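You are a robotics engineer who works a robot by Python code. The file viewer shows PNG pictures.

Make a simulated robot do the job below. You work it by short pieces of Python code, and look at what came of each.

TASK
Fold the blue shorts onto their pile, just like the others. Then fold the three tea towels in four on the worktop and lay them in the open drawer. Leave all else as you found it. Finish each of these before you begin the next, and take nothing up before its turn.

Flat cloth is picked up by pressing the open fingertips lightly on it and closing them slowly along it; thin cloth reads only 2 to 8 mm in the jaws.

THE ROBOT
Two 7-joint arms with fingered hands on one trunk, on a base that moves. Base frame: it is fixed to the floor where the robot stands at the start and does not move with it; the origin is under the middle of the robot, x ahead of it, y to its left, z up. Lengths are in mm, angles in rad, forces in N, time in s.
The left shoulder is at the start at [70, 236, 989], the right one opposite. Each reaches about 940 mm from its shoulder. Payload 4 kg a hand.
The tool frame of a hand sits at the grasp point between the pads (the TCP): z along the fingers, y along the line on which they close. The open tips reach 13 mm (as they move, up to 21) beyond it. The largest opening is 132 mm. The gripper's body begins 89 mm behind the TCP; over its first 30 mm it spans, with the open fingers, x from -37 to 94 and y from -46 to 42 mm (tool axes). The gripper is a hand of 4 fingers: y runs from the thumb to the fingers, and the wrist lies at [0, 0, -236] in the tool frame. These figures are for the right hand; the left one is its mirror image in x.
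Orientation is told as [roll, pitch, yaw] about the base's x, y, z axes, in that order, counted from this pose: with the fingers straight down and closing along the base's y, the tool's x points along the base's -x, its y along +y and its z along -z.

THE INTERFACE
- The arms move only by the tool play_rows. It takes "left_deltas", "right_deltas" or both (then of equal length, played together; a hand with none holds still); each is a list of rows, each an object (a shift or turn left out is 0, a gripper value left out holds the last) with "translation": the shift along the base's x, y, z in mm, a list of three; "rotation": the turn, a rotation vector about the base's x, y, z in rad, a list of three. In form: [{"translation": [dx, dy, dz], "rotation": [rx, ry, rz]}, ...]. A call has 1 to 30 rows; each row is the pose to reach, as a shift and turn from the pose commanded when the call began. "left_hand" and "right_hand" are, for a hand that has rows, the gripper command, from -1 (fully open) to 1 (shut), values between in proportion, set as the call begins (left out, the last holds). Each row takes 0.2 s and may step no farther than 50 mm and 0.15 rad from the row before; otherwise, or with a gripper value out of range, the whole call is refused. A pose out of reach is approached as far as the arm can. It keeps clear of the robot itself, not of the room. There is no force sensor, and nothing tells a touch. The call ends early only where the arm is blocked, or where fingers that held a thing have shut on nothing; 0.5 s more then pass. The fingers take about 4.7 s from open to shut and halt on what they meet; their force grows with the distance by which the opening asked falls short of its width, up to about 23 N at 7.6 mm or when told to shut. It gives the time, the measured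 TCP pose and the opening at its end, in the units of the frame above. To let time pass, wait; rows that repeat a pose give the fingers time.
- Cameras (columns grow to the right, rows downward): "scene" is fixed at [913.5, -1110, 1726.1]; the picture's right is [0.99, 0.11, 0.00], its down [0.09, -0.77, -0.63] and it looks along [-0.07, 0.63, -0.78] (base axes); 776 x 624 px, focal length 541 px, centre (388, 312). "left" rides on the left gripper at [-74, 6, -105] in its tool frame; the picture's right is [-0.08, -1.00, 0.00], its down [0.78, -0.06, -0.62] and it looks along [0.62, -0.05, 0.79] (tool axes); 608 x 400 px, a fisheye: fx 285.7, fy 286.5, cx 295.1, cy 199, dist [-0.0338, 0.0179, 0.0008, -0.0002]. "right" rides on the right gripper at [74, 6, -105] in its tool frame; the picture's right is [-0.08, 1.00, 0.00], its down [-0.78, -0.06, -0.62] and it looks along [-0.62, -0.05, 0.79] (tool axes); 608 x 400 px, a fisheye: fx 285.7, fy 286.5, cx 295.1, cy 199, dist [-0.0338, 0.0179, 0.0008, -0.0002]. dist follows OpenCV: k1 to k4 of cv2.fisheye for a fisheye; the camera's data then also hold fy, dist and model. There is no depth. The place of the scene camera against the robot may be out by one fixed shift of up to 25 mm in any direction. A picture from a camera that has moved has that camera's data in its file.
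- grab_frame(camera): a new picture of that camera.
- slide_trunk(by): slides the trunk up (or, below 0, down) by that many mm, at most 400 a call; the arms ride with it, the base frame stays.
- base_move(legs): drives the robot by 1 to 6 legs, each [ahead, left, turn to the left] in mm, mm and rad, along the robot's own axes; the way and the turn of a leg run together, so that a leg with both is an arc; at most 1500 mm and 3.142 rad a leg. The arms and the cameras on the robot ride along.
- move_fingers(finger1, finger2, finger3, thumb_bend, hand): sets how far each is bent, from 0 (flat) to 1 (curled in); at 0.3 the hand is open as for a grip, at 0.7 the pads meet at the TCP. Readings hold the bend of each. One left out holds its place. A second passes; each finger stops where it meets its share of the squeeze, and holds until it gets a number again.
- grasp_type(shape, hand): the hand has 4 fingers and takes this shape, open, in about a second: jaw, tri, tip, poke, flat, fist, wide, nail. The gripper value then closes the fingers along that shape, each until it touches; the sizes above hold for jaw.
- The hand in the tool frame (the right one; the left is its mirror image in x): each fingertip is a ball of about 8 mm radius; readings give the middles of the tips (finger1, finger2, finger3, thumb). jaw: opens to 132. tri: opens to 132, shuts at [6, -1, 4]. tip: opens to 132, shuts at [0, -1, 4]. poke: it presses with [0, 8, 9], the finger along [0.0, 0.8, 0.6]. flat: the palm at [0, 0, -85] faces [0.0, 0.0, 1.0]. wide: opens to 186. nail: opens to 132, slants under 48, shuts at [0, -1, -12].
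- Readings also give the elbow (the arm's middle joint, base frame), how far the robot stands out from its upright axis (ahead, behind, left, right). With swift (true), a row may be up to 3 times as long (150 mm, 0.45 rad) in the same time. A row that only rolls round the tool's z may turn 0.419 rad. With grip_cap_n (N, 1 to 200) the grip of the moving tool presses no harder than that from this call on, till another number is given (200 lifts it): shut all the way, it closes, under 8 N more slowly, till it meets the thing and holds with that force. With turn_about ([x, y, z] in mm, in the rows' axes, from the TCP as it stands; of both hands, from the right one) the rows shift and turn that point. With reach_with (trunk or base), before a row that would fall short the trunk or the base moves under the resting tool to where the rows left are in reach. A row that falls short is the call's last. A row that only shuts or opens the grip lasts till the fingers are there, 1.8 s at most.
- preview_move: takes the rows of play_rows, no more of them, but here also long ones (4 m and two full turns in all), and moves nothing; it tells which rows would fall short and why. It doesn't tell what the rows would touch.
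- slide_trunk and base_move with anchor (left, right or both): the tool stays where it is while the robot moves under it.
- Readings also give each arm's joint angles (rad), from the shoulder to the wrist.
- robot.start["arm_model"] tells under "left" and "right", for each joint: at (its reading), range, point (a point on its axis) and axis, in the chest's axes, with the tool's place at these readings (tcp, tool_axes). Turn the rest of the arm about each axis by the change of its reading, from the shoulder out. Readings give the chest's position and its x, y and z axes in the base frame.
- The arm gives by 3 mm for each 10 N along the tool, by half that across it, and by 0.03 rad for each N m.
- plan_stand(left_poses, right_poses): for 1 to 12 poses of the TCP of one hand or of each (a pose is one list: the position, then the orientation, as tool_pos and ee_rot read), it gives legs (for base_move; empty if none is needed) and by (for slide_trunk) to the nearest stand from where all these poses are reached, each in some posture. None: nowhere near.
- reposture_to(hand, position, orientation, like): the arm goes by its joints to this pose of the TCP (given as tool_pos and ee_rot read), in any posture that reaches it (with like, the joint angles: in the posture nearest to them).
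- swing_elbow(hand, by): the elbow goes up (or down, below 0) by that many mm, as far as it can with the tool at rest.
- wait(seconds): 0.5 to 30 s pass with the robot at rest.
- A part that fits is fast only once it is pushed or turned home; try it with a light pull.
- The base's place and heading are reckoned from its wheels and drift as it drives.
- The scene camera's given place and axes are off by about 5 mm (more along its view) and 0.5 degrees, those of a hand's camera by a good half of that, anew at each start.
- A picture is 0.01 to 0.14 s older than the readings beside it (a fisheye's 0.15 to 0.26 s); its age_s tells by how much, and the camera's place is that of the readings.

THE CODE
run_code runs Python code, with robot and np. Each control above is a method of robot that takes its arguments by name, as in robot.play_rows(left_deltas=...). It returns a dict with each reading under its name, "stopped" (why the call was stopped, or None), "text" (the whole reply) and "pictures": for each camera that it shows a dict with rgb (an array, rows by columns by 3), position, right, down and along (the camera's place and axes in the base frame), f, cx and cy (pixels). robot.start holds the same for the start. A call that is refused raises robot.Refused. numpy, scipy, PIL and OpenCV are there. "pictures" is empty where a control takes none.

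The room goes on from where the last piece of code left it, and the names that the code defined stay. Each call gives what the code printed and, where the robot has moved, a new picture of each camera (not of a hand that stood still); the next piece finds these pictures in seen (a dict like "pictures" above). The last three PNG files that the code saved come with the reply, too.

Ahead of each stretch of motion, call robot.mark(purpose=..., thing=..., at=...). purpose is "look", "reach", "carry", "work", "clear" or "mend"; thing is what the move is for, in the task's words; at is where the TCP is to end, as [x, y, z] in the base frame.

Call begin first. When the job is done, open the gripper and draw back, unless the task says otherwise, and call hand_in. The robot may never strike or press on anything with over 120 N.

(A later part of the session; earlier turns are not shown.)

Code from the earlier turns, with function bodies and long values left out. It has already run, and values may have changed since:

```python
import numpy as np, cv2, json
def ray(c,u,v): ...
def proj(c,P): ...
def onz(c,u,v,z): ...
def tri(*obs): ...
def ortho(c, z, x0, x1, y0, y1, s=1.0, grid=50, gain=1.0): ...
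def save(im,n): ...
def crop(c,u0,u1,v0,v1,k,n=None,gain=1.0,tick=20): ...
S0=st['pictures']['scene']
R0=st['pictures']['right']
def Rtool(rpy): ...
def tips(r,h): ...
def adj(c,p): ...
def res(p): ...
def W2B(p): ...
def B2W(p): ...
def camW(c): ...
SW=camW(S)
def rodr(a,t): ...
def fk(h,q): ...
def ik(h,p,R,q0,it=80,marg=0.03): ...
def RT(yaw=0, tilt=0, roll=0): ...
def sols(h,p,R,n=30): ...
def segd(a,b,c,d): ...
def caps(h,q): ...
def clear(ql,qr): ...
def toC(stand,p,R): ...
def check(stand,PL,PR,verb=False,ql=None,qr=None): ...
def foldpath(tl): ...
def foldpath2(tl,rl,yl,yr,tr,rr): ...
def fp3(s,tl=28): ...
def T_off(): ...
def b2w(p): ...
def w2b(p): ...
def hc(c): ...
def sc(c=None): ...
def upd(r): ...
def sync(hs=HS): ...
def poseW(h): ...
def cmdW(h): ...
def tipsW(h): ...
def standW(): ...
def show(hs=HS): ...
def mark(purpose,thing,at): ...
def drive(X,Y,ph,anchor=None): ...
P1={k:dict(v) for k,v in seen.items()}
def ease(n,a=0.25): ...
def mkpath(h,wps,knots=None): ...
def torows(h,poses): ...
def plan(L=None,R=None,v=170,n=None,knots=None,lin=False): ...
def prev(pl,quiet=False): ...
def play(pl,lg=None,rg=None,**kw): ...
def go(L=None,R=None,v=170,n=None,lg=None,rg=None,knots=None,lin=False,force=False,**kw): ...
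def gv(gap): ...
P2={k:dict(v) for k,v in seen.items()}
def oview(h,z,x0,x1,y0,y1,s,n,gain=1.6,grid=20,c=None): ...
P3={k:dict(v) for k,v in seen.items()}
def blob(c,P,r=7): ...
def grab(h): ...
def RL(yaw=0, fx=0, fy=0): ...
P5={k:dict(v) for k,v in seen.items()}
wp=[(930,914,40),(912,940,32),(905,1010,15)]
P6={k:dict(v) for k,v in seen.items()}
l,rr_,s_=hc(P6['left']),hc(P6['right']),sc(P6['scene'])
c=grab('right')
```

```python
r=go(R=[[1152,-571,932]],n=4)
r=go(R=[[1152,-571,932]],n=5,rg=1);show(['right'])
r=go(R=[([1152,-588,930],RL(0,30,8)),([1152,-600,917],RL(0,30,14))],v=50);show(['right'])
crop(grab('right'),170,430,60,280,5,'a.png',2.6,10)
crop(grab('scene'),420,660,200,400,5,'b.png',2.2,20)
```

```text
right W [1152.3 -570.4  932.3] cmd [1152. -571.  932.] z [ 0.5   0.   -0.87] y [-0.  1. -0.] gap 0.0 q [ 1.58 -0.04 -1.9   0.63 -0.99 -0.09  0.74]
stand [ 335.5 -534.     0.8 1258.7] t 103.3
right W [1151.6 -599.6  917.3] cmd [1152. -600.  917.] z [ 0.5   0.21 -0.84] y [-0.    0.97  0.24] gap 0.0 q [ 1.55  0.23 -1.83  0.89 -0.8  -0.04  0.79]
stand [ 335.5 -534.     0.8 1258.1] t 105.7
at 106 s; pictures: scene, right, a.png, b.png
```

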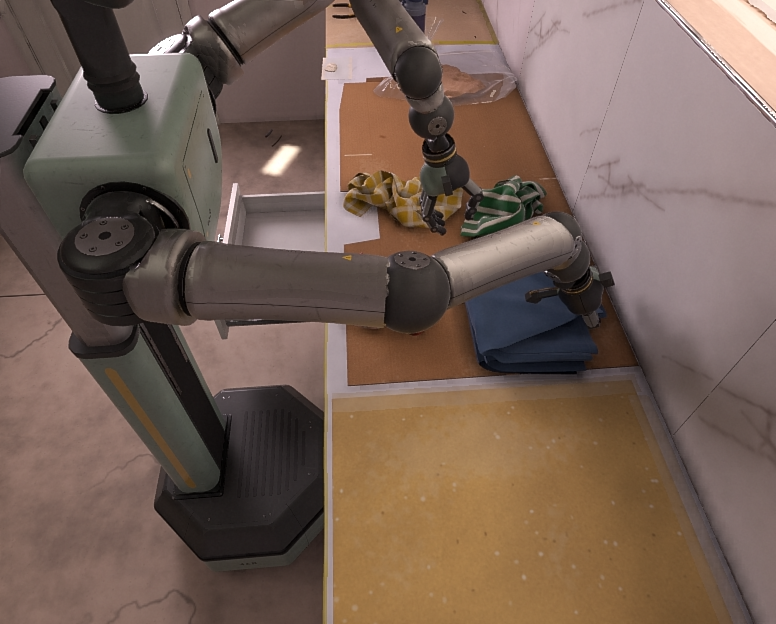

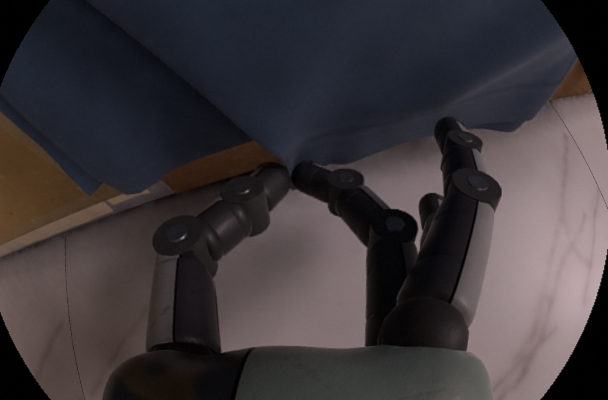

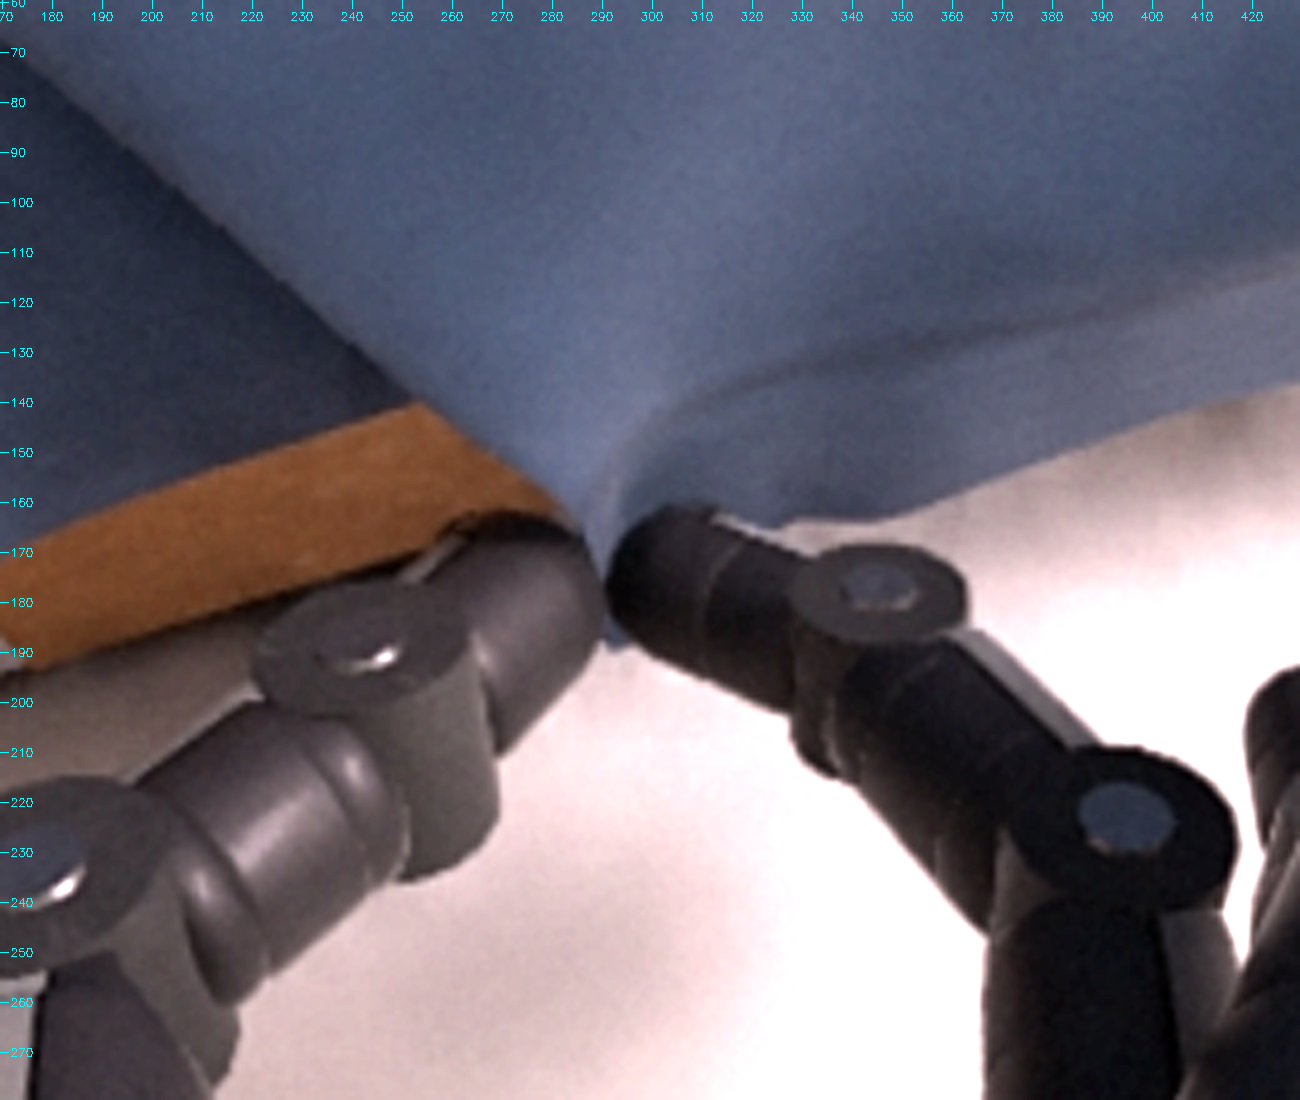

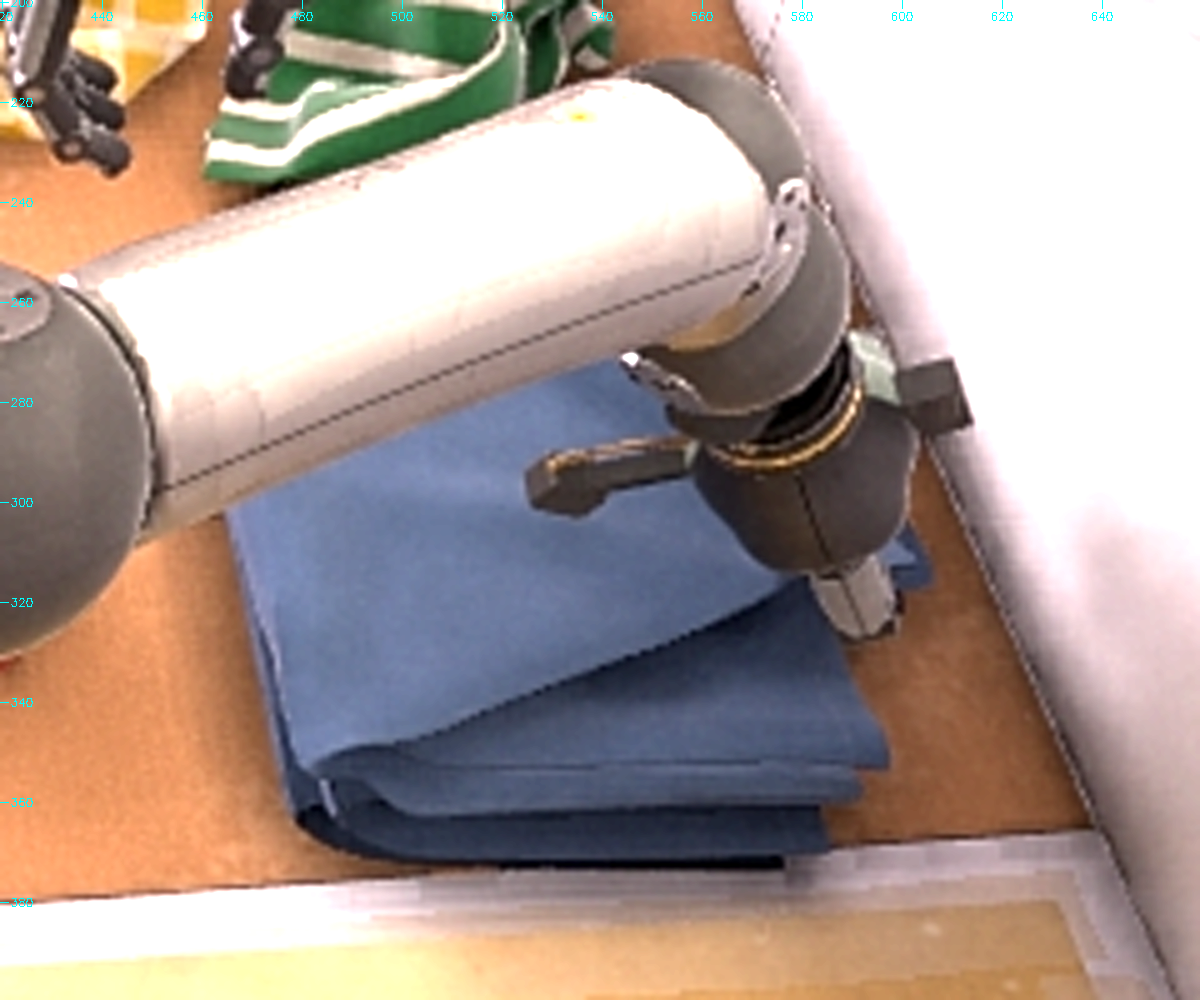

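```python
mark('clear','blue shorts',[880,-680,1040])
r=go(R=[[1152,-602,917]],n=3,rg=gv(24))
r=go(R=[([1145,-610,950],RL(0,30,12)),([1040,-640,1020],RL(25,20,5)),([860,-660,1050],RL(70,0,0))],v=190,rg=gv(44))
show()
P7={h:grab(h) for h in('scene','left','right')}
crop(P7['scene'],420,660,200,400,5,'a.png',2.2,20)
crop(P7['left'],250,520,40,320,4,'b.png',2,20)
crop(P7['right'],60,608,0,360,3,'c.png',2.2,20)
```

```text
left W [ 897.4 -422.7 1010.7] cmd [ 898. -424. 1010.] z [ 0.26  0.   -0.97] y [-0.97  0.   -0.26] gap 39.2 q [ 2.03  0.44 -1.99  1.88 -1.2   0.07 -0.17]
right W [ 859.8 -658.4 1049.6] cmd [ 860. -660. 1050.] z [-0. -0. -1.] y [-0.94  0.34  0.  ] gap 44.3 q [ 2.17  0.44 -2.07  1.82 -1.23  0.46  0.11]
stand [ 335.5 -534.     0.8 1257.9] t 111.9
at 112 s; pictures: scene, right, a.png, b.png, c.png
```

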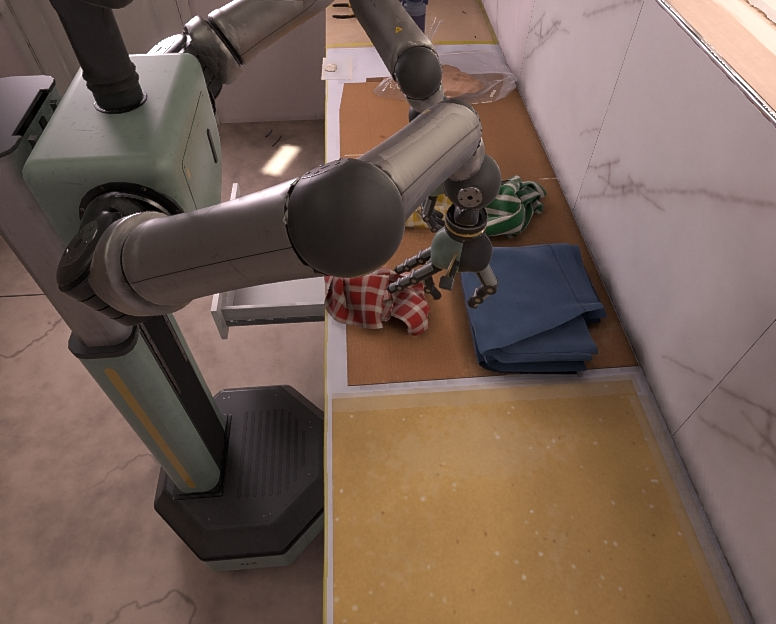

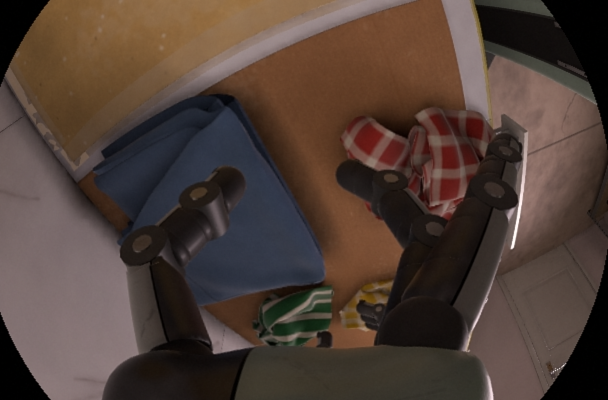

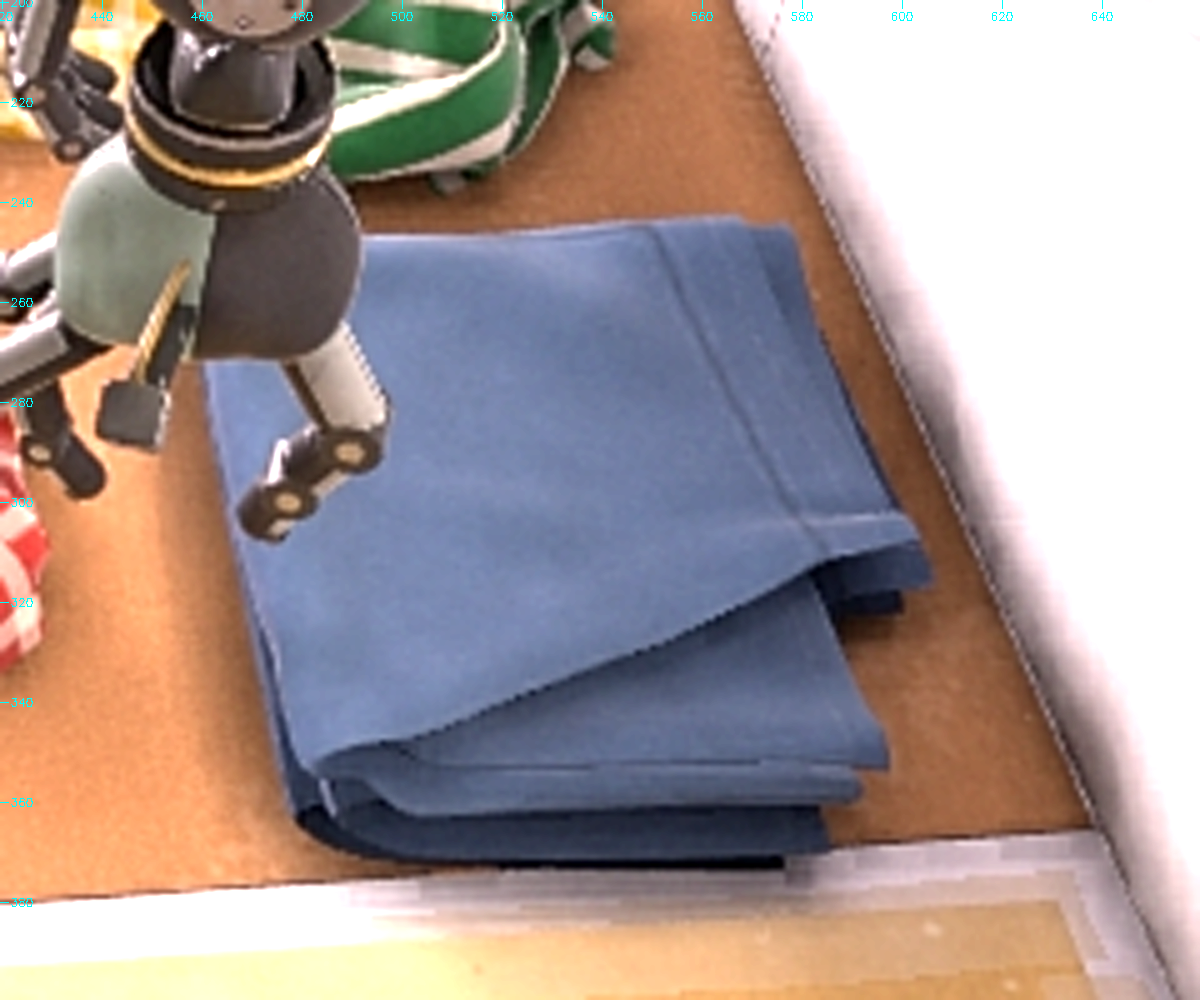

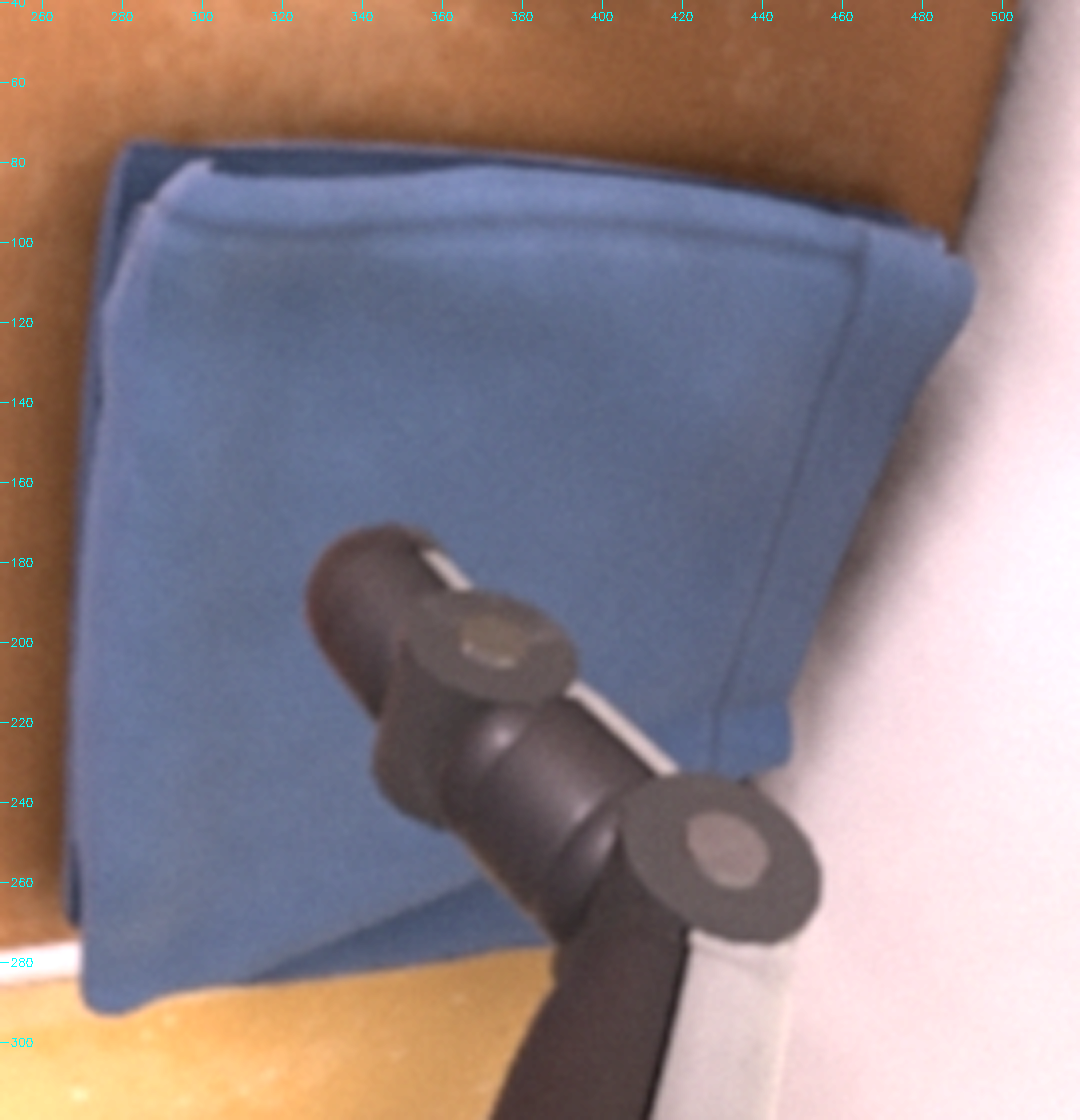

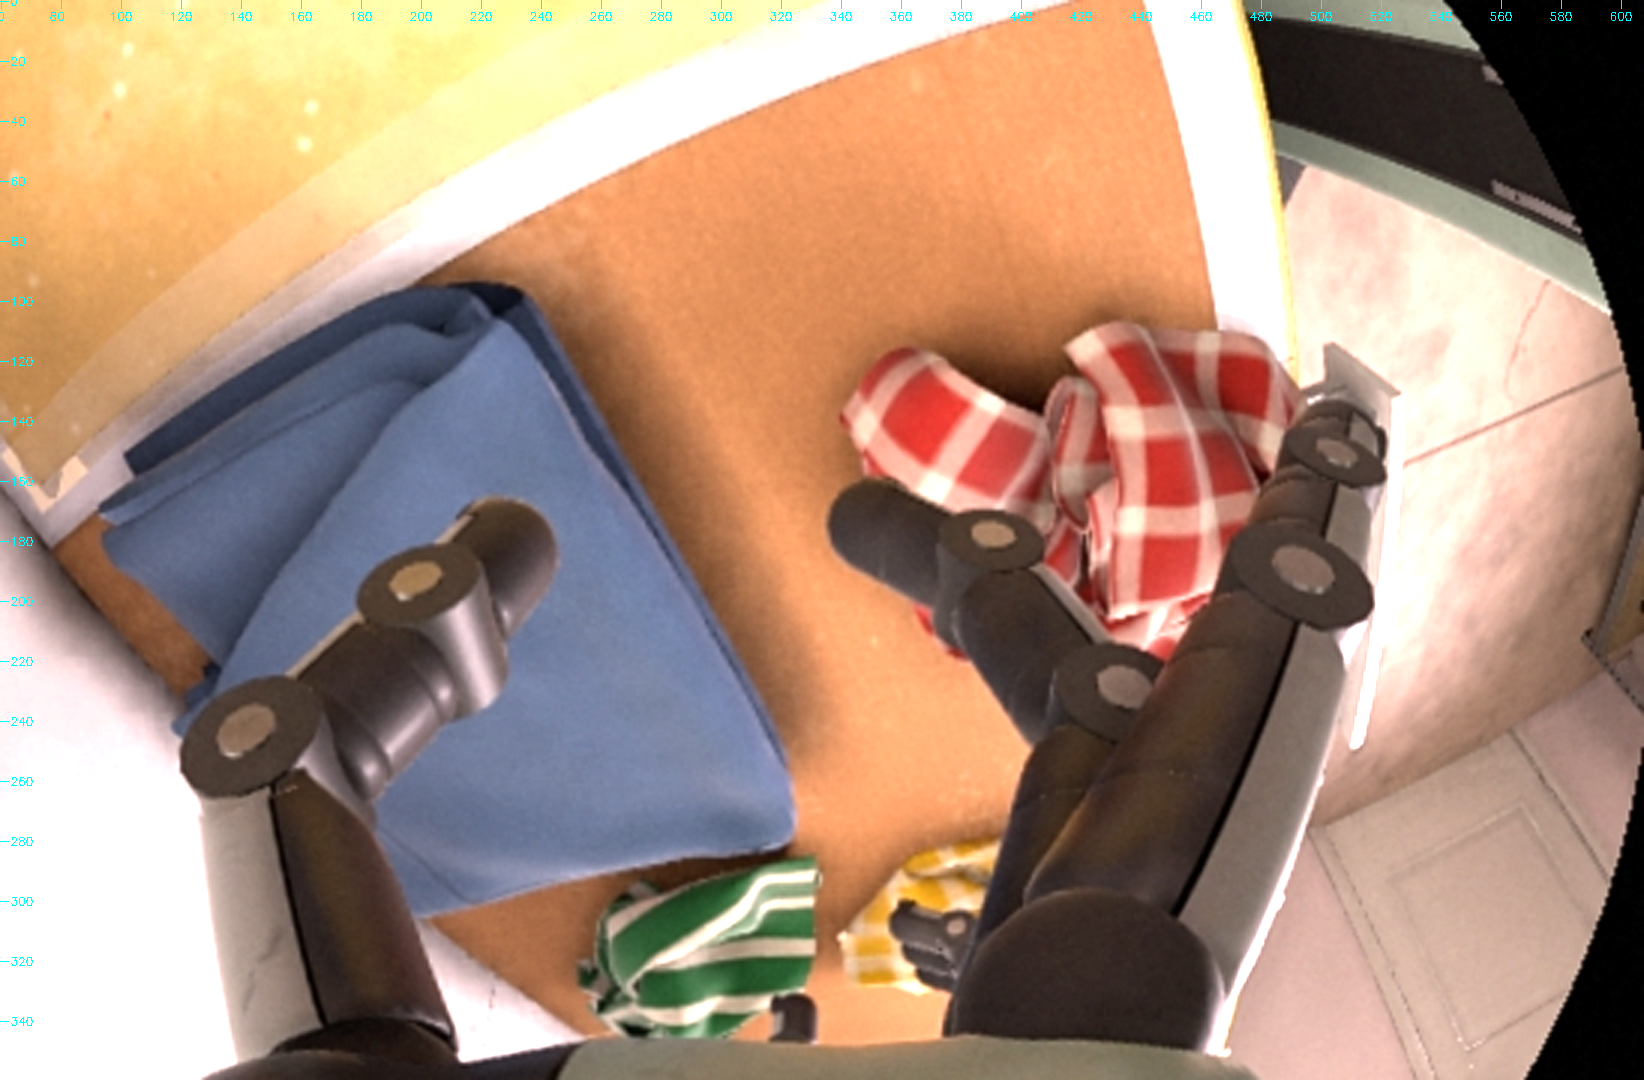

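```python
def around(c,P,w,k,gain=1.6,size=None):
    u,v=proj(c,P);H,W=c['rgb'].shape[:2]
    u0=int(np.clip(u-w/2,0,W-w));v0=int(np.clip(v-w/2,0,H-w))
    return crop(c,u0,u0+w,v0,v0+w,k,None,gain,10 if w<=130 else 20)
Pc=[740,-490,880]
save(np.hstack([around(SW,Pc,130,7),around(hc(P7['left']),Pc,182,5)]),'a.png')
save(np.hstack([around(hc(P5['right']),Pc,130,7,2),around(hc(P7['right']),Pc,182,5,2)]),'b.png')
save(np.hstack([around(hc(P2['right']),Pc,182,5,2),around(camW(R0),Pc,130,7,1.5)]),'c.png')
```

```text
at 112 s; pictures: a.png, b.png, c.png
```

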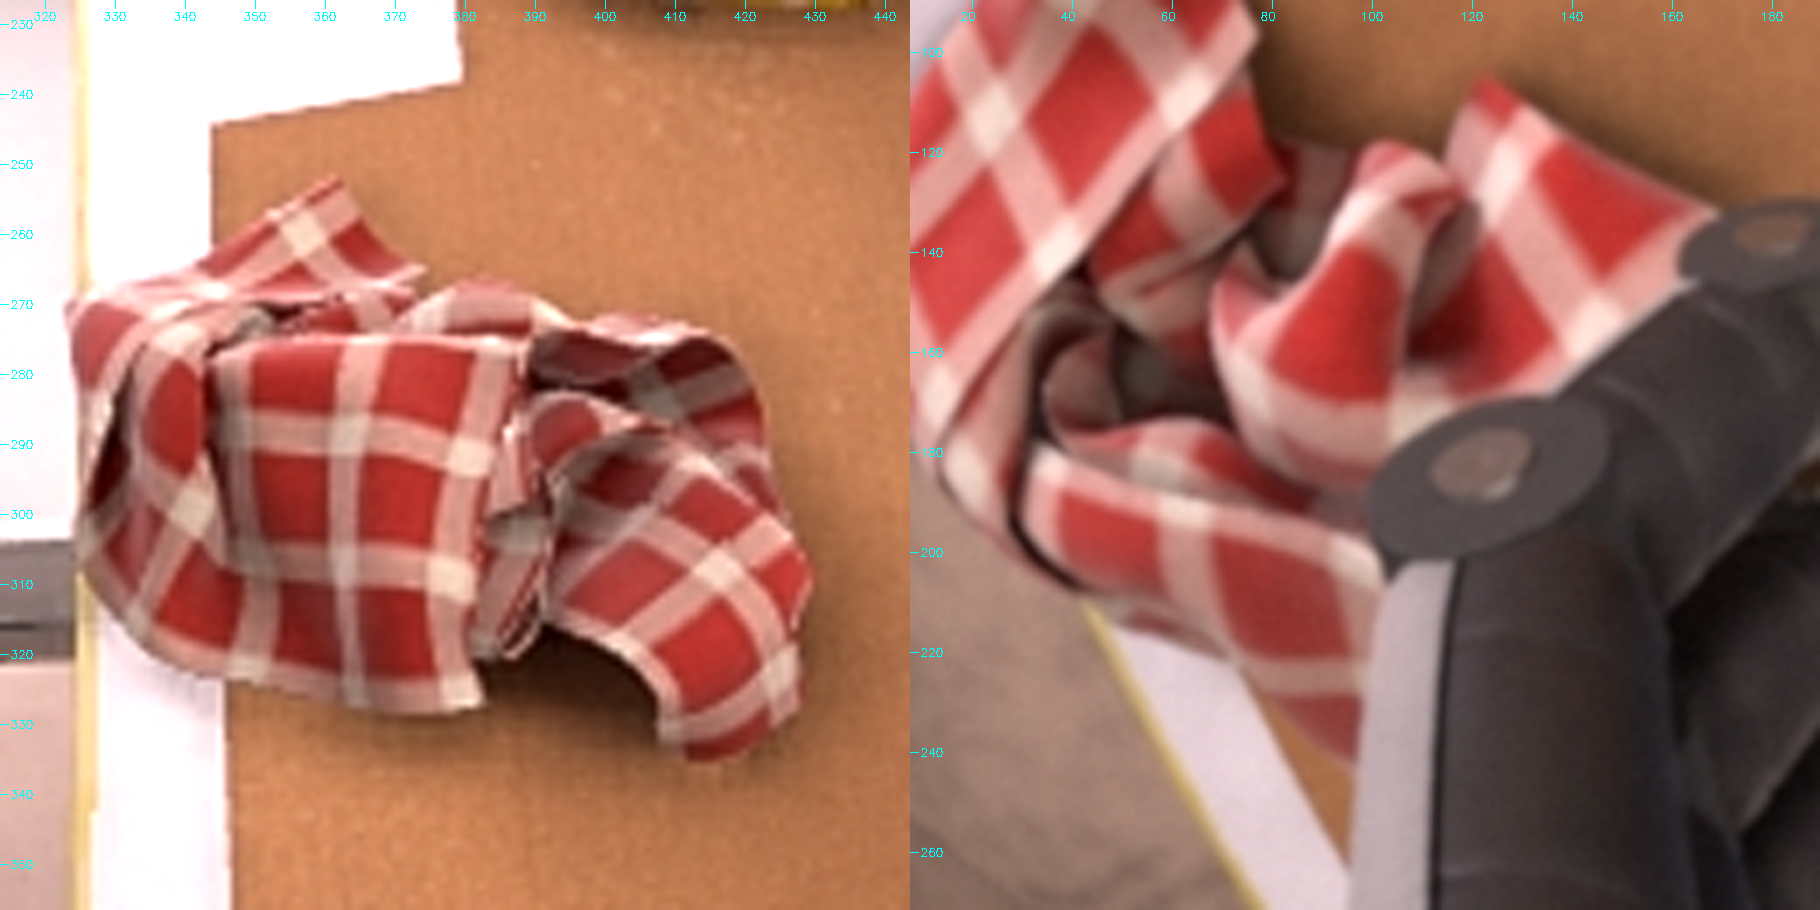

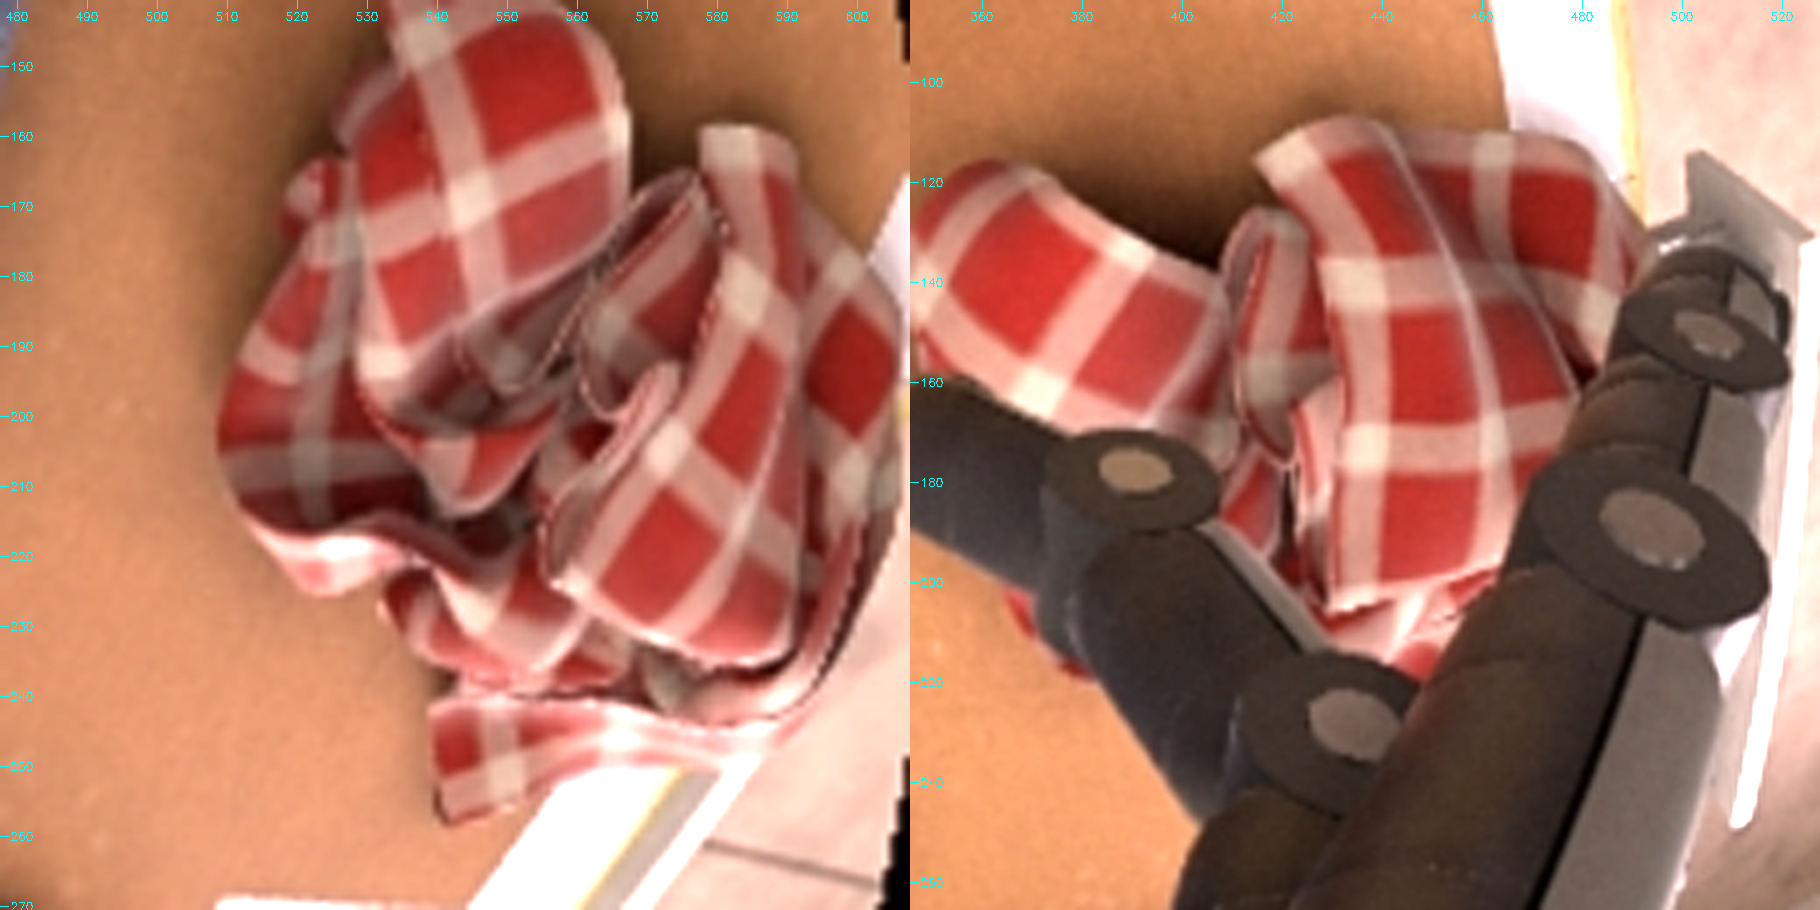

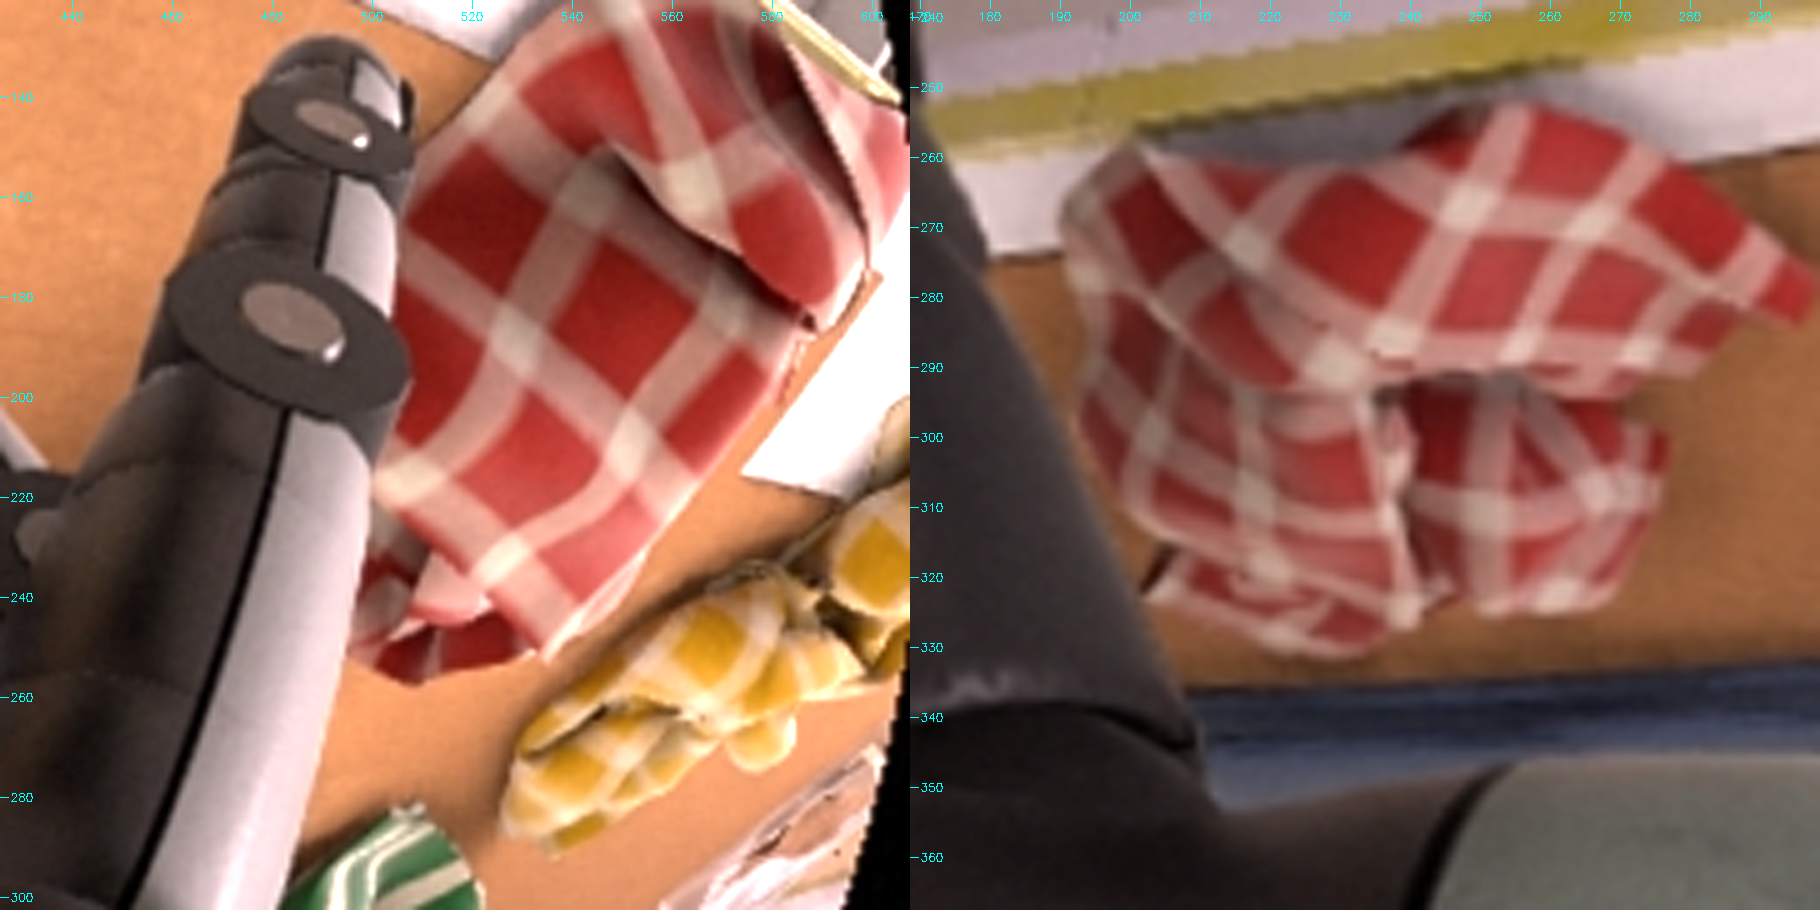

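```python
r7,r5,l7,r2=hc(P7['right']),hc(P5['right']),hc(P7['left']),hc(P2['right'])
print('A',tri((SW,382.5,327.5),(r7,414.5,115),(r5,577.5,158.7)))
print('A+1 along zigzag edge',tri((SW,378.5,309),(r7,435,139),(r5,584,182)))
print('A+2',tri((SW,380.5,292),(r7,436,173),(r5,573,205)))
print('A other edge',tri((SW,364,326),(r7,438,110)),tri((SW,349,321),(r7,462,112)))
print('C cross',tri((SW,416,307.5),(r7,372,163),(r5,545,170)))
print('C edge cross',tri((SW,403,317.5),(r7,391,134),(r5,565,159)))
print('B',tri((SW,362,252),(r5,541,258),(l7,47,63)))
save(np.hstack([crop(P5['right'],505,595,115,205,10,None,2,10),crop(P7['right'],325,415,95,185,10,None,2,10)]),'a.png')
```

```text
A (array([ 743.9, -566.3,  855.2]), [3.8, 3.7, 0.8])
A+1 along zigzag edge (array([ 736.6, -547.4,  891. ]), [4.0, 3.5, 0.7])
A+2 (array([ 743.6, -508.9,  900.1]), [3.4, 4.4, 1.5])
A other edge (array([ 706.3, -551.5,  840.9]), [5.7, 5.7]) (array([ 675.1, -541.6,  847.9]), [5.4, 5.4])
C cross (array([ 814.1, -543.8,  886.5]), [3.8, 3.6, 0.7])
C edge cross (array([ 785. , -569.1,  885.3]), [5.0, 3.1, 1.9])
B (array([ 712.9, -363.8,  873.6]), [5.3, 5.5, 3.4])
at 112 s; pictures: a.png
```

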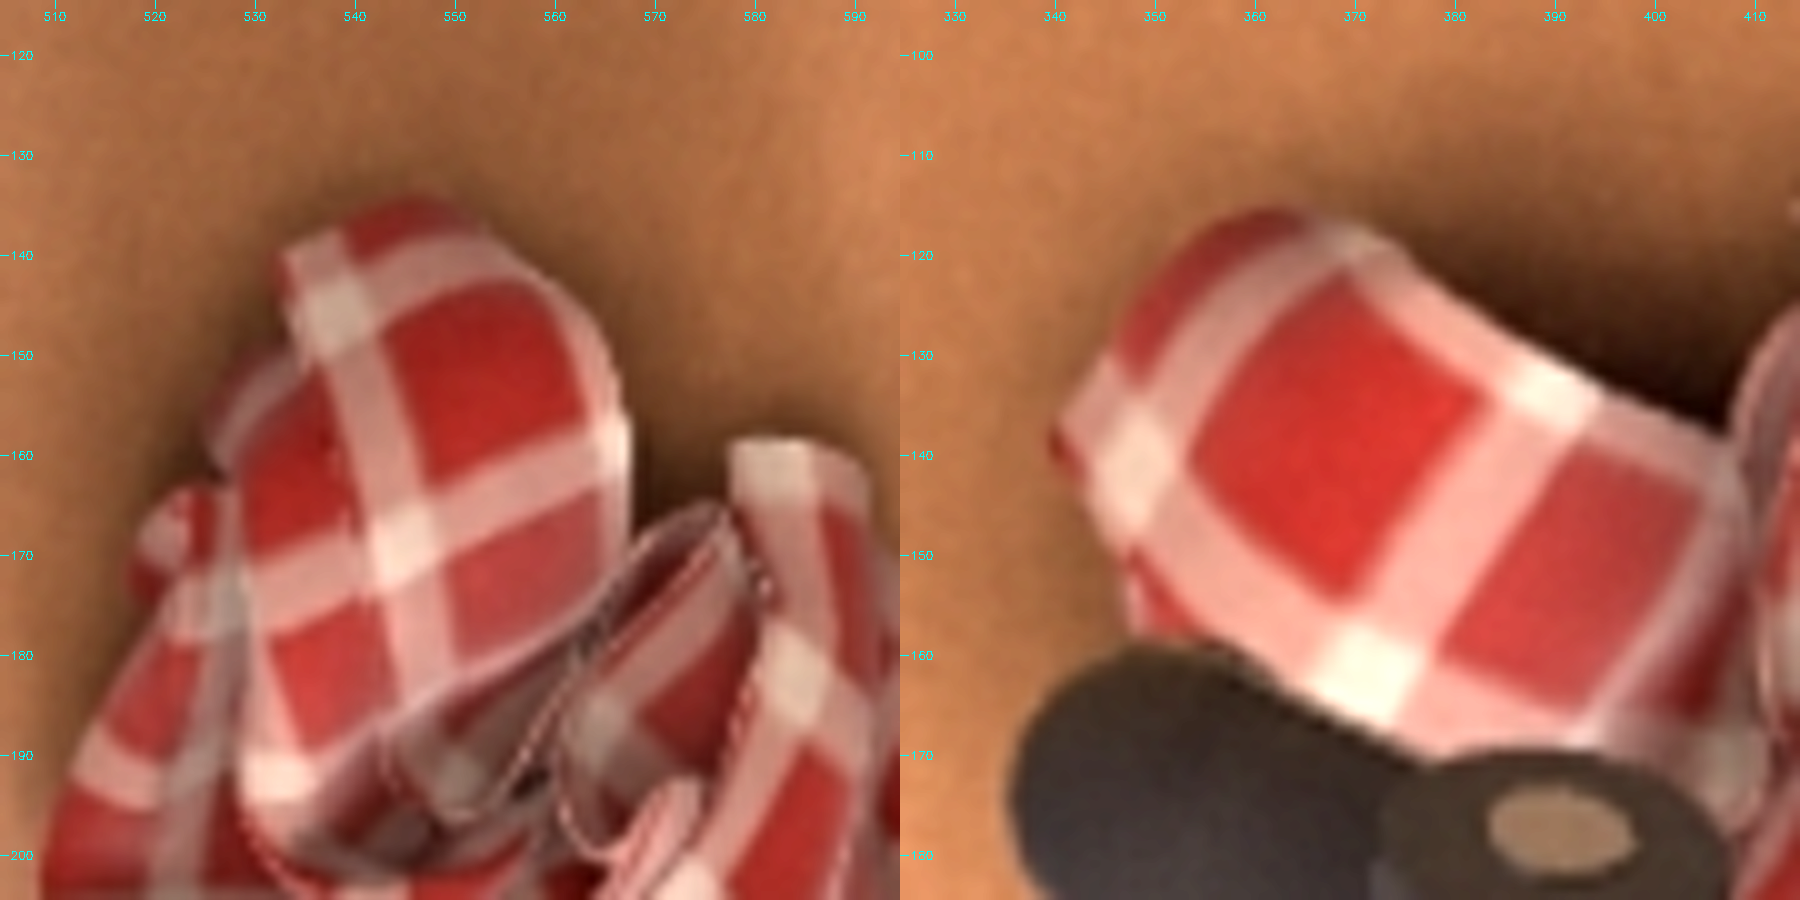

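```python
print(onz(SW,412,334,853),onz(r7,362,116,858),onz(r5,547,134,858))
mark('reach','red tea towel',[806,-572,866])
upd(robot.grasp_type(shape='tip',hand='left'))
r=go([([745,-370,1020],RT(185))],[([825,-610,1010],RT(130)),([808,-574,945],RT(168))],lg=gv(36),rg=gv(36),v=200)
show()
Q={h:grab(h) for h in('scene','left','right')}
oview('right',858,700,900,-660,-460,4,'a.png',2,c=Q['right'])
crop(Q['right'],170,430,20,260,5,'b.png',2.2,10)
```

```text
[ 800.15392647 -582.00625178  853.        ] [ 808.76262167 -591.25390517  858.        ] [ 818.45458218 -589.65386035  858.        ]
left W [ 745.  -367.5 1020.5] cmd [ 745. -370. 1020.] z [ 0.  0. -1.] y [ 0.08 -1.    0.  ] gap 37.0 q [ 2.16  0.66 -2.    2.26 -1.24  0.31  1.63]
right W [ 807.6 -572.1  945.1] cmd [ 808. -574.  945.] z [ 0. -0. -1.] y [-0.21 -0.98 -0.  ] gap 35.6 q [ 2.08  0.19 -2.2   1.91 -0.92  0.3  -1.25]
stand [ 335.5 -534.     0.8 1258.5] t 117.2
at 117 s; pictures: scene, right, left, a.png, b.png
```

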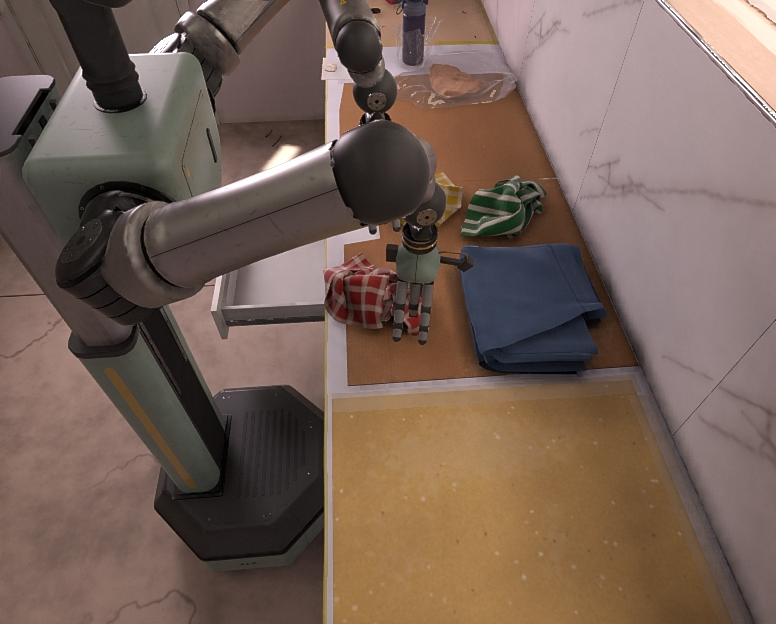

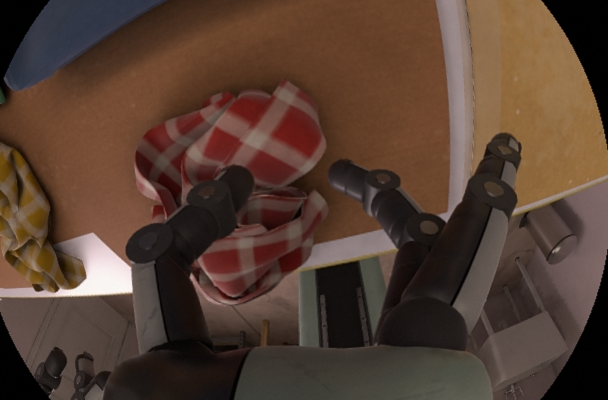

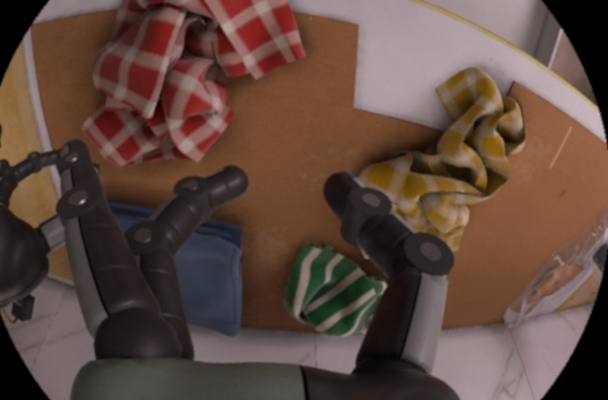

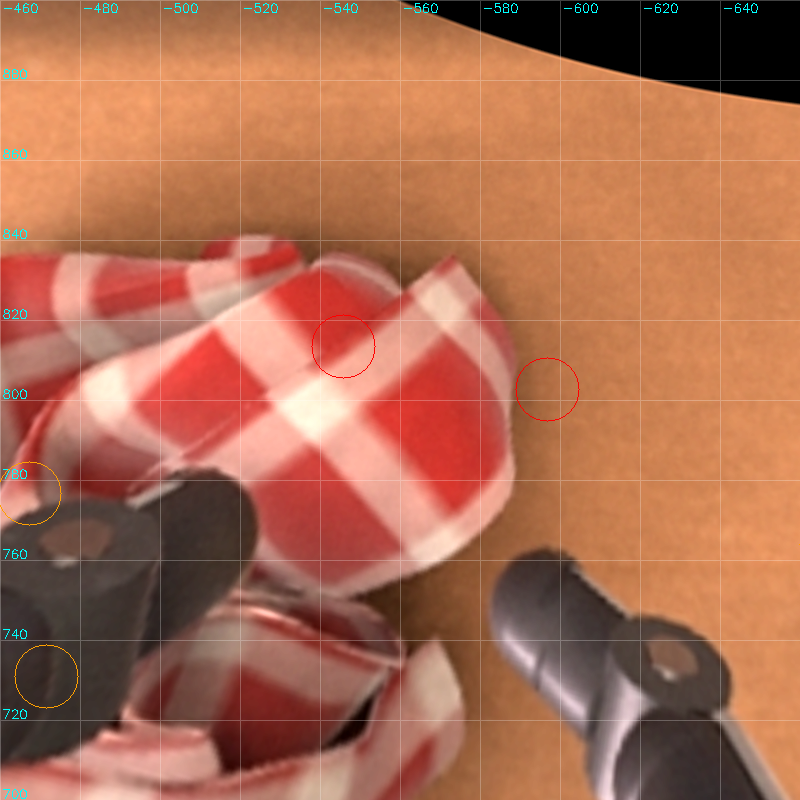

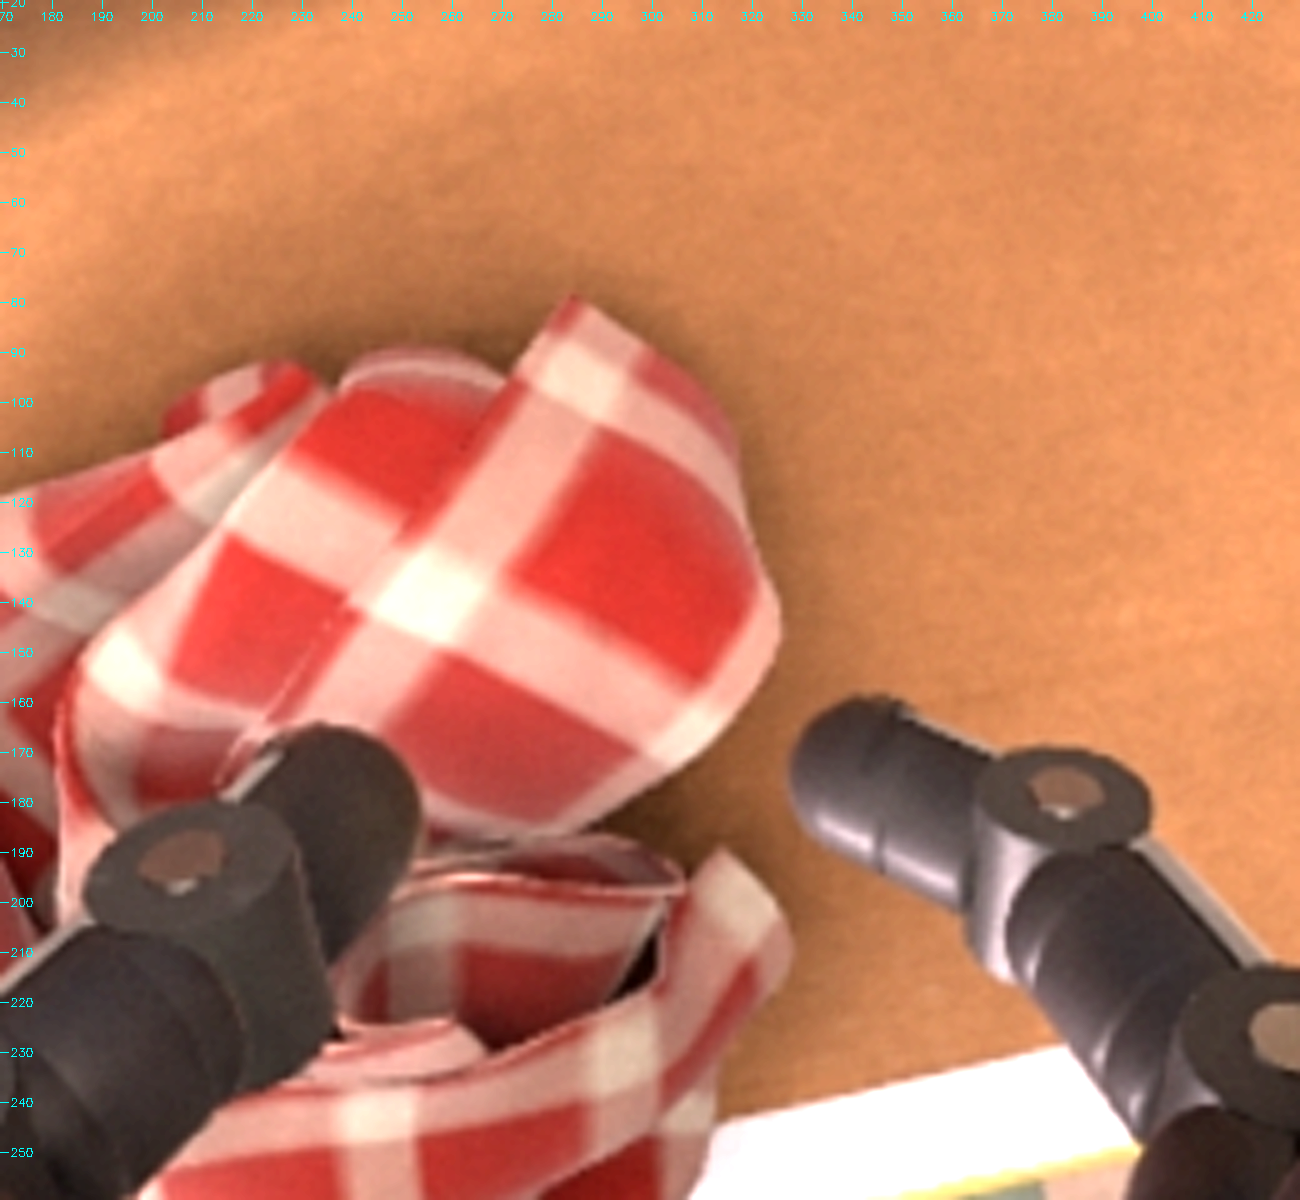

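```python
crop(Q['left'],70,320,0,180,7,'a.png',1.6,10)
save(np.hstack([crop(Q['right'],200,340,65,205,7,None,1.7,10),crop(S0,375,445,275,345,14,None,1.7,10)]),'b.png')
save(np.hstack([crop(P1['left'],120,220,130,280,6,None,1.7,10),crop(P3['right'],470,608,150,300,6,None,1.9,10)]),'c.png')
```

```text
at 117 s; pictures: a.png, b.png, c.png
```

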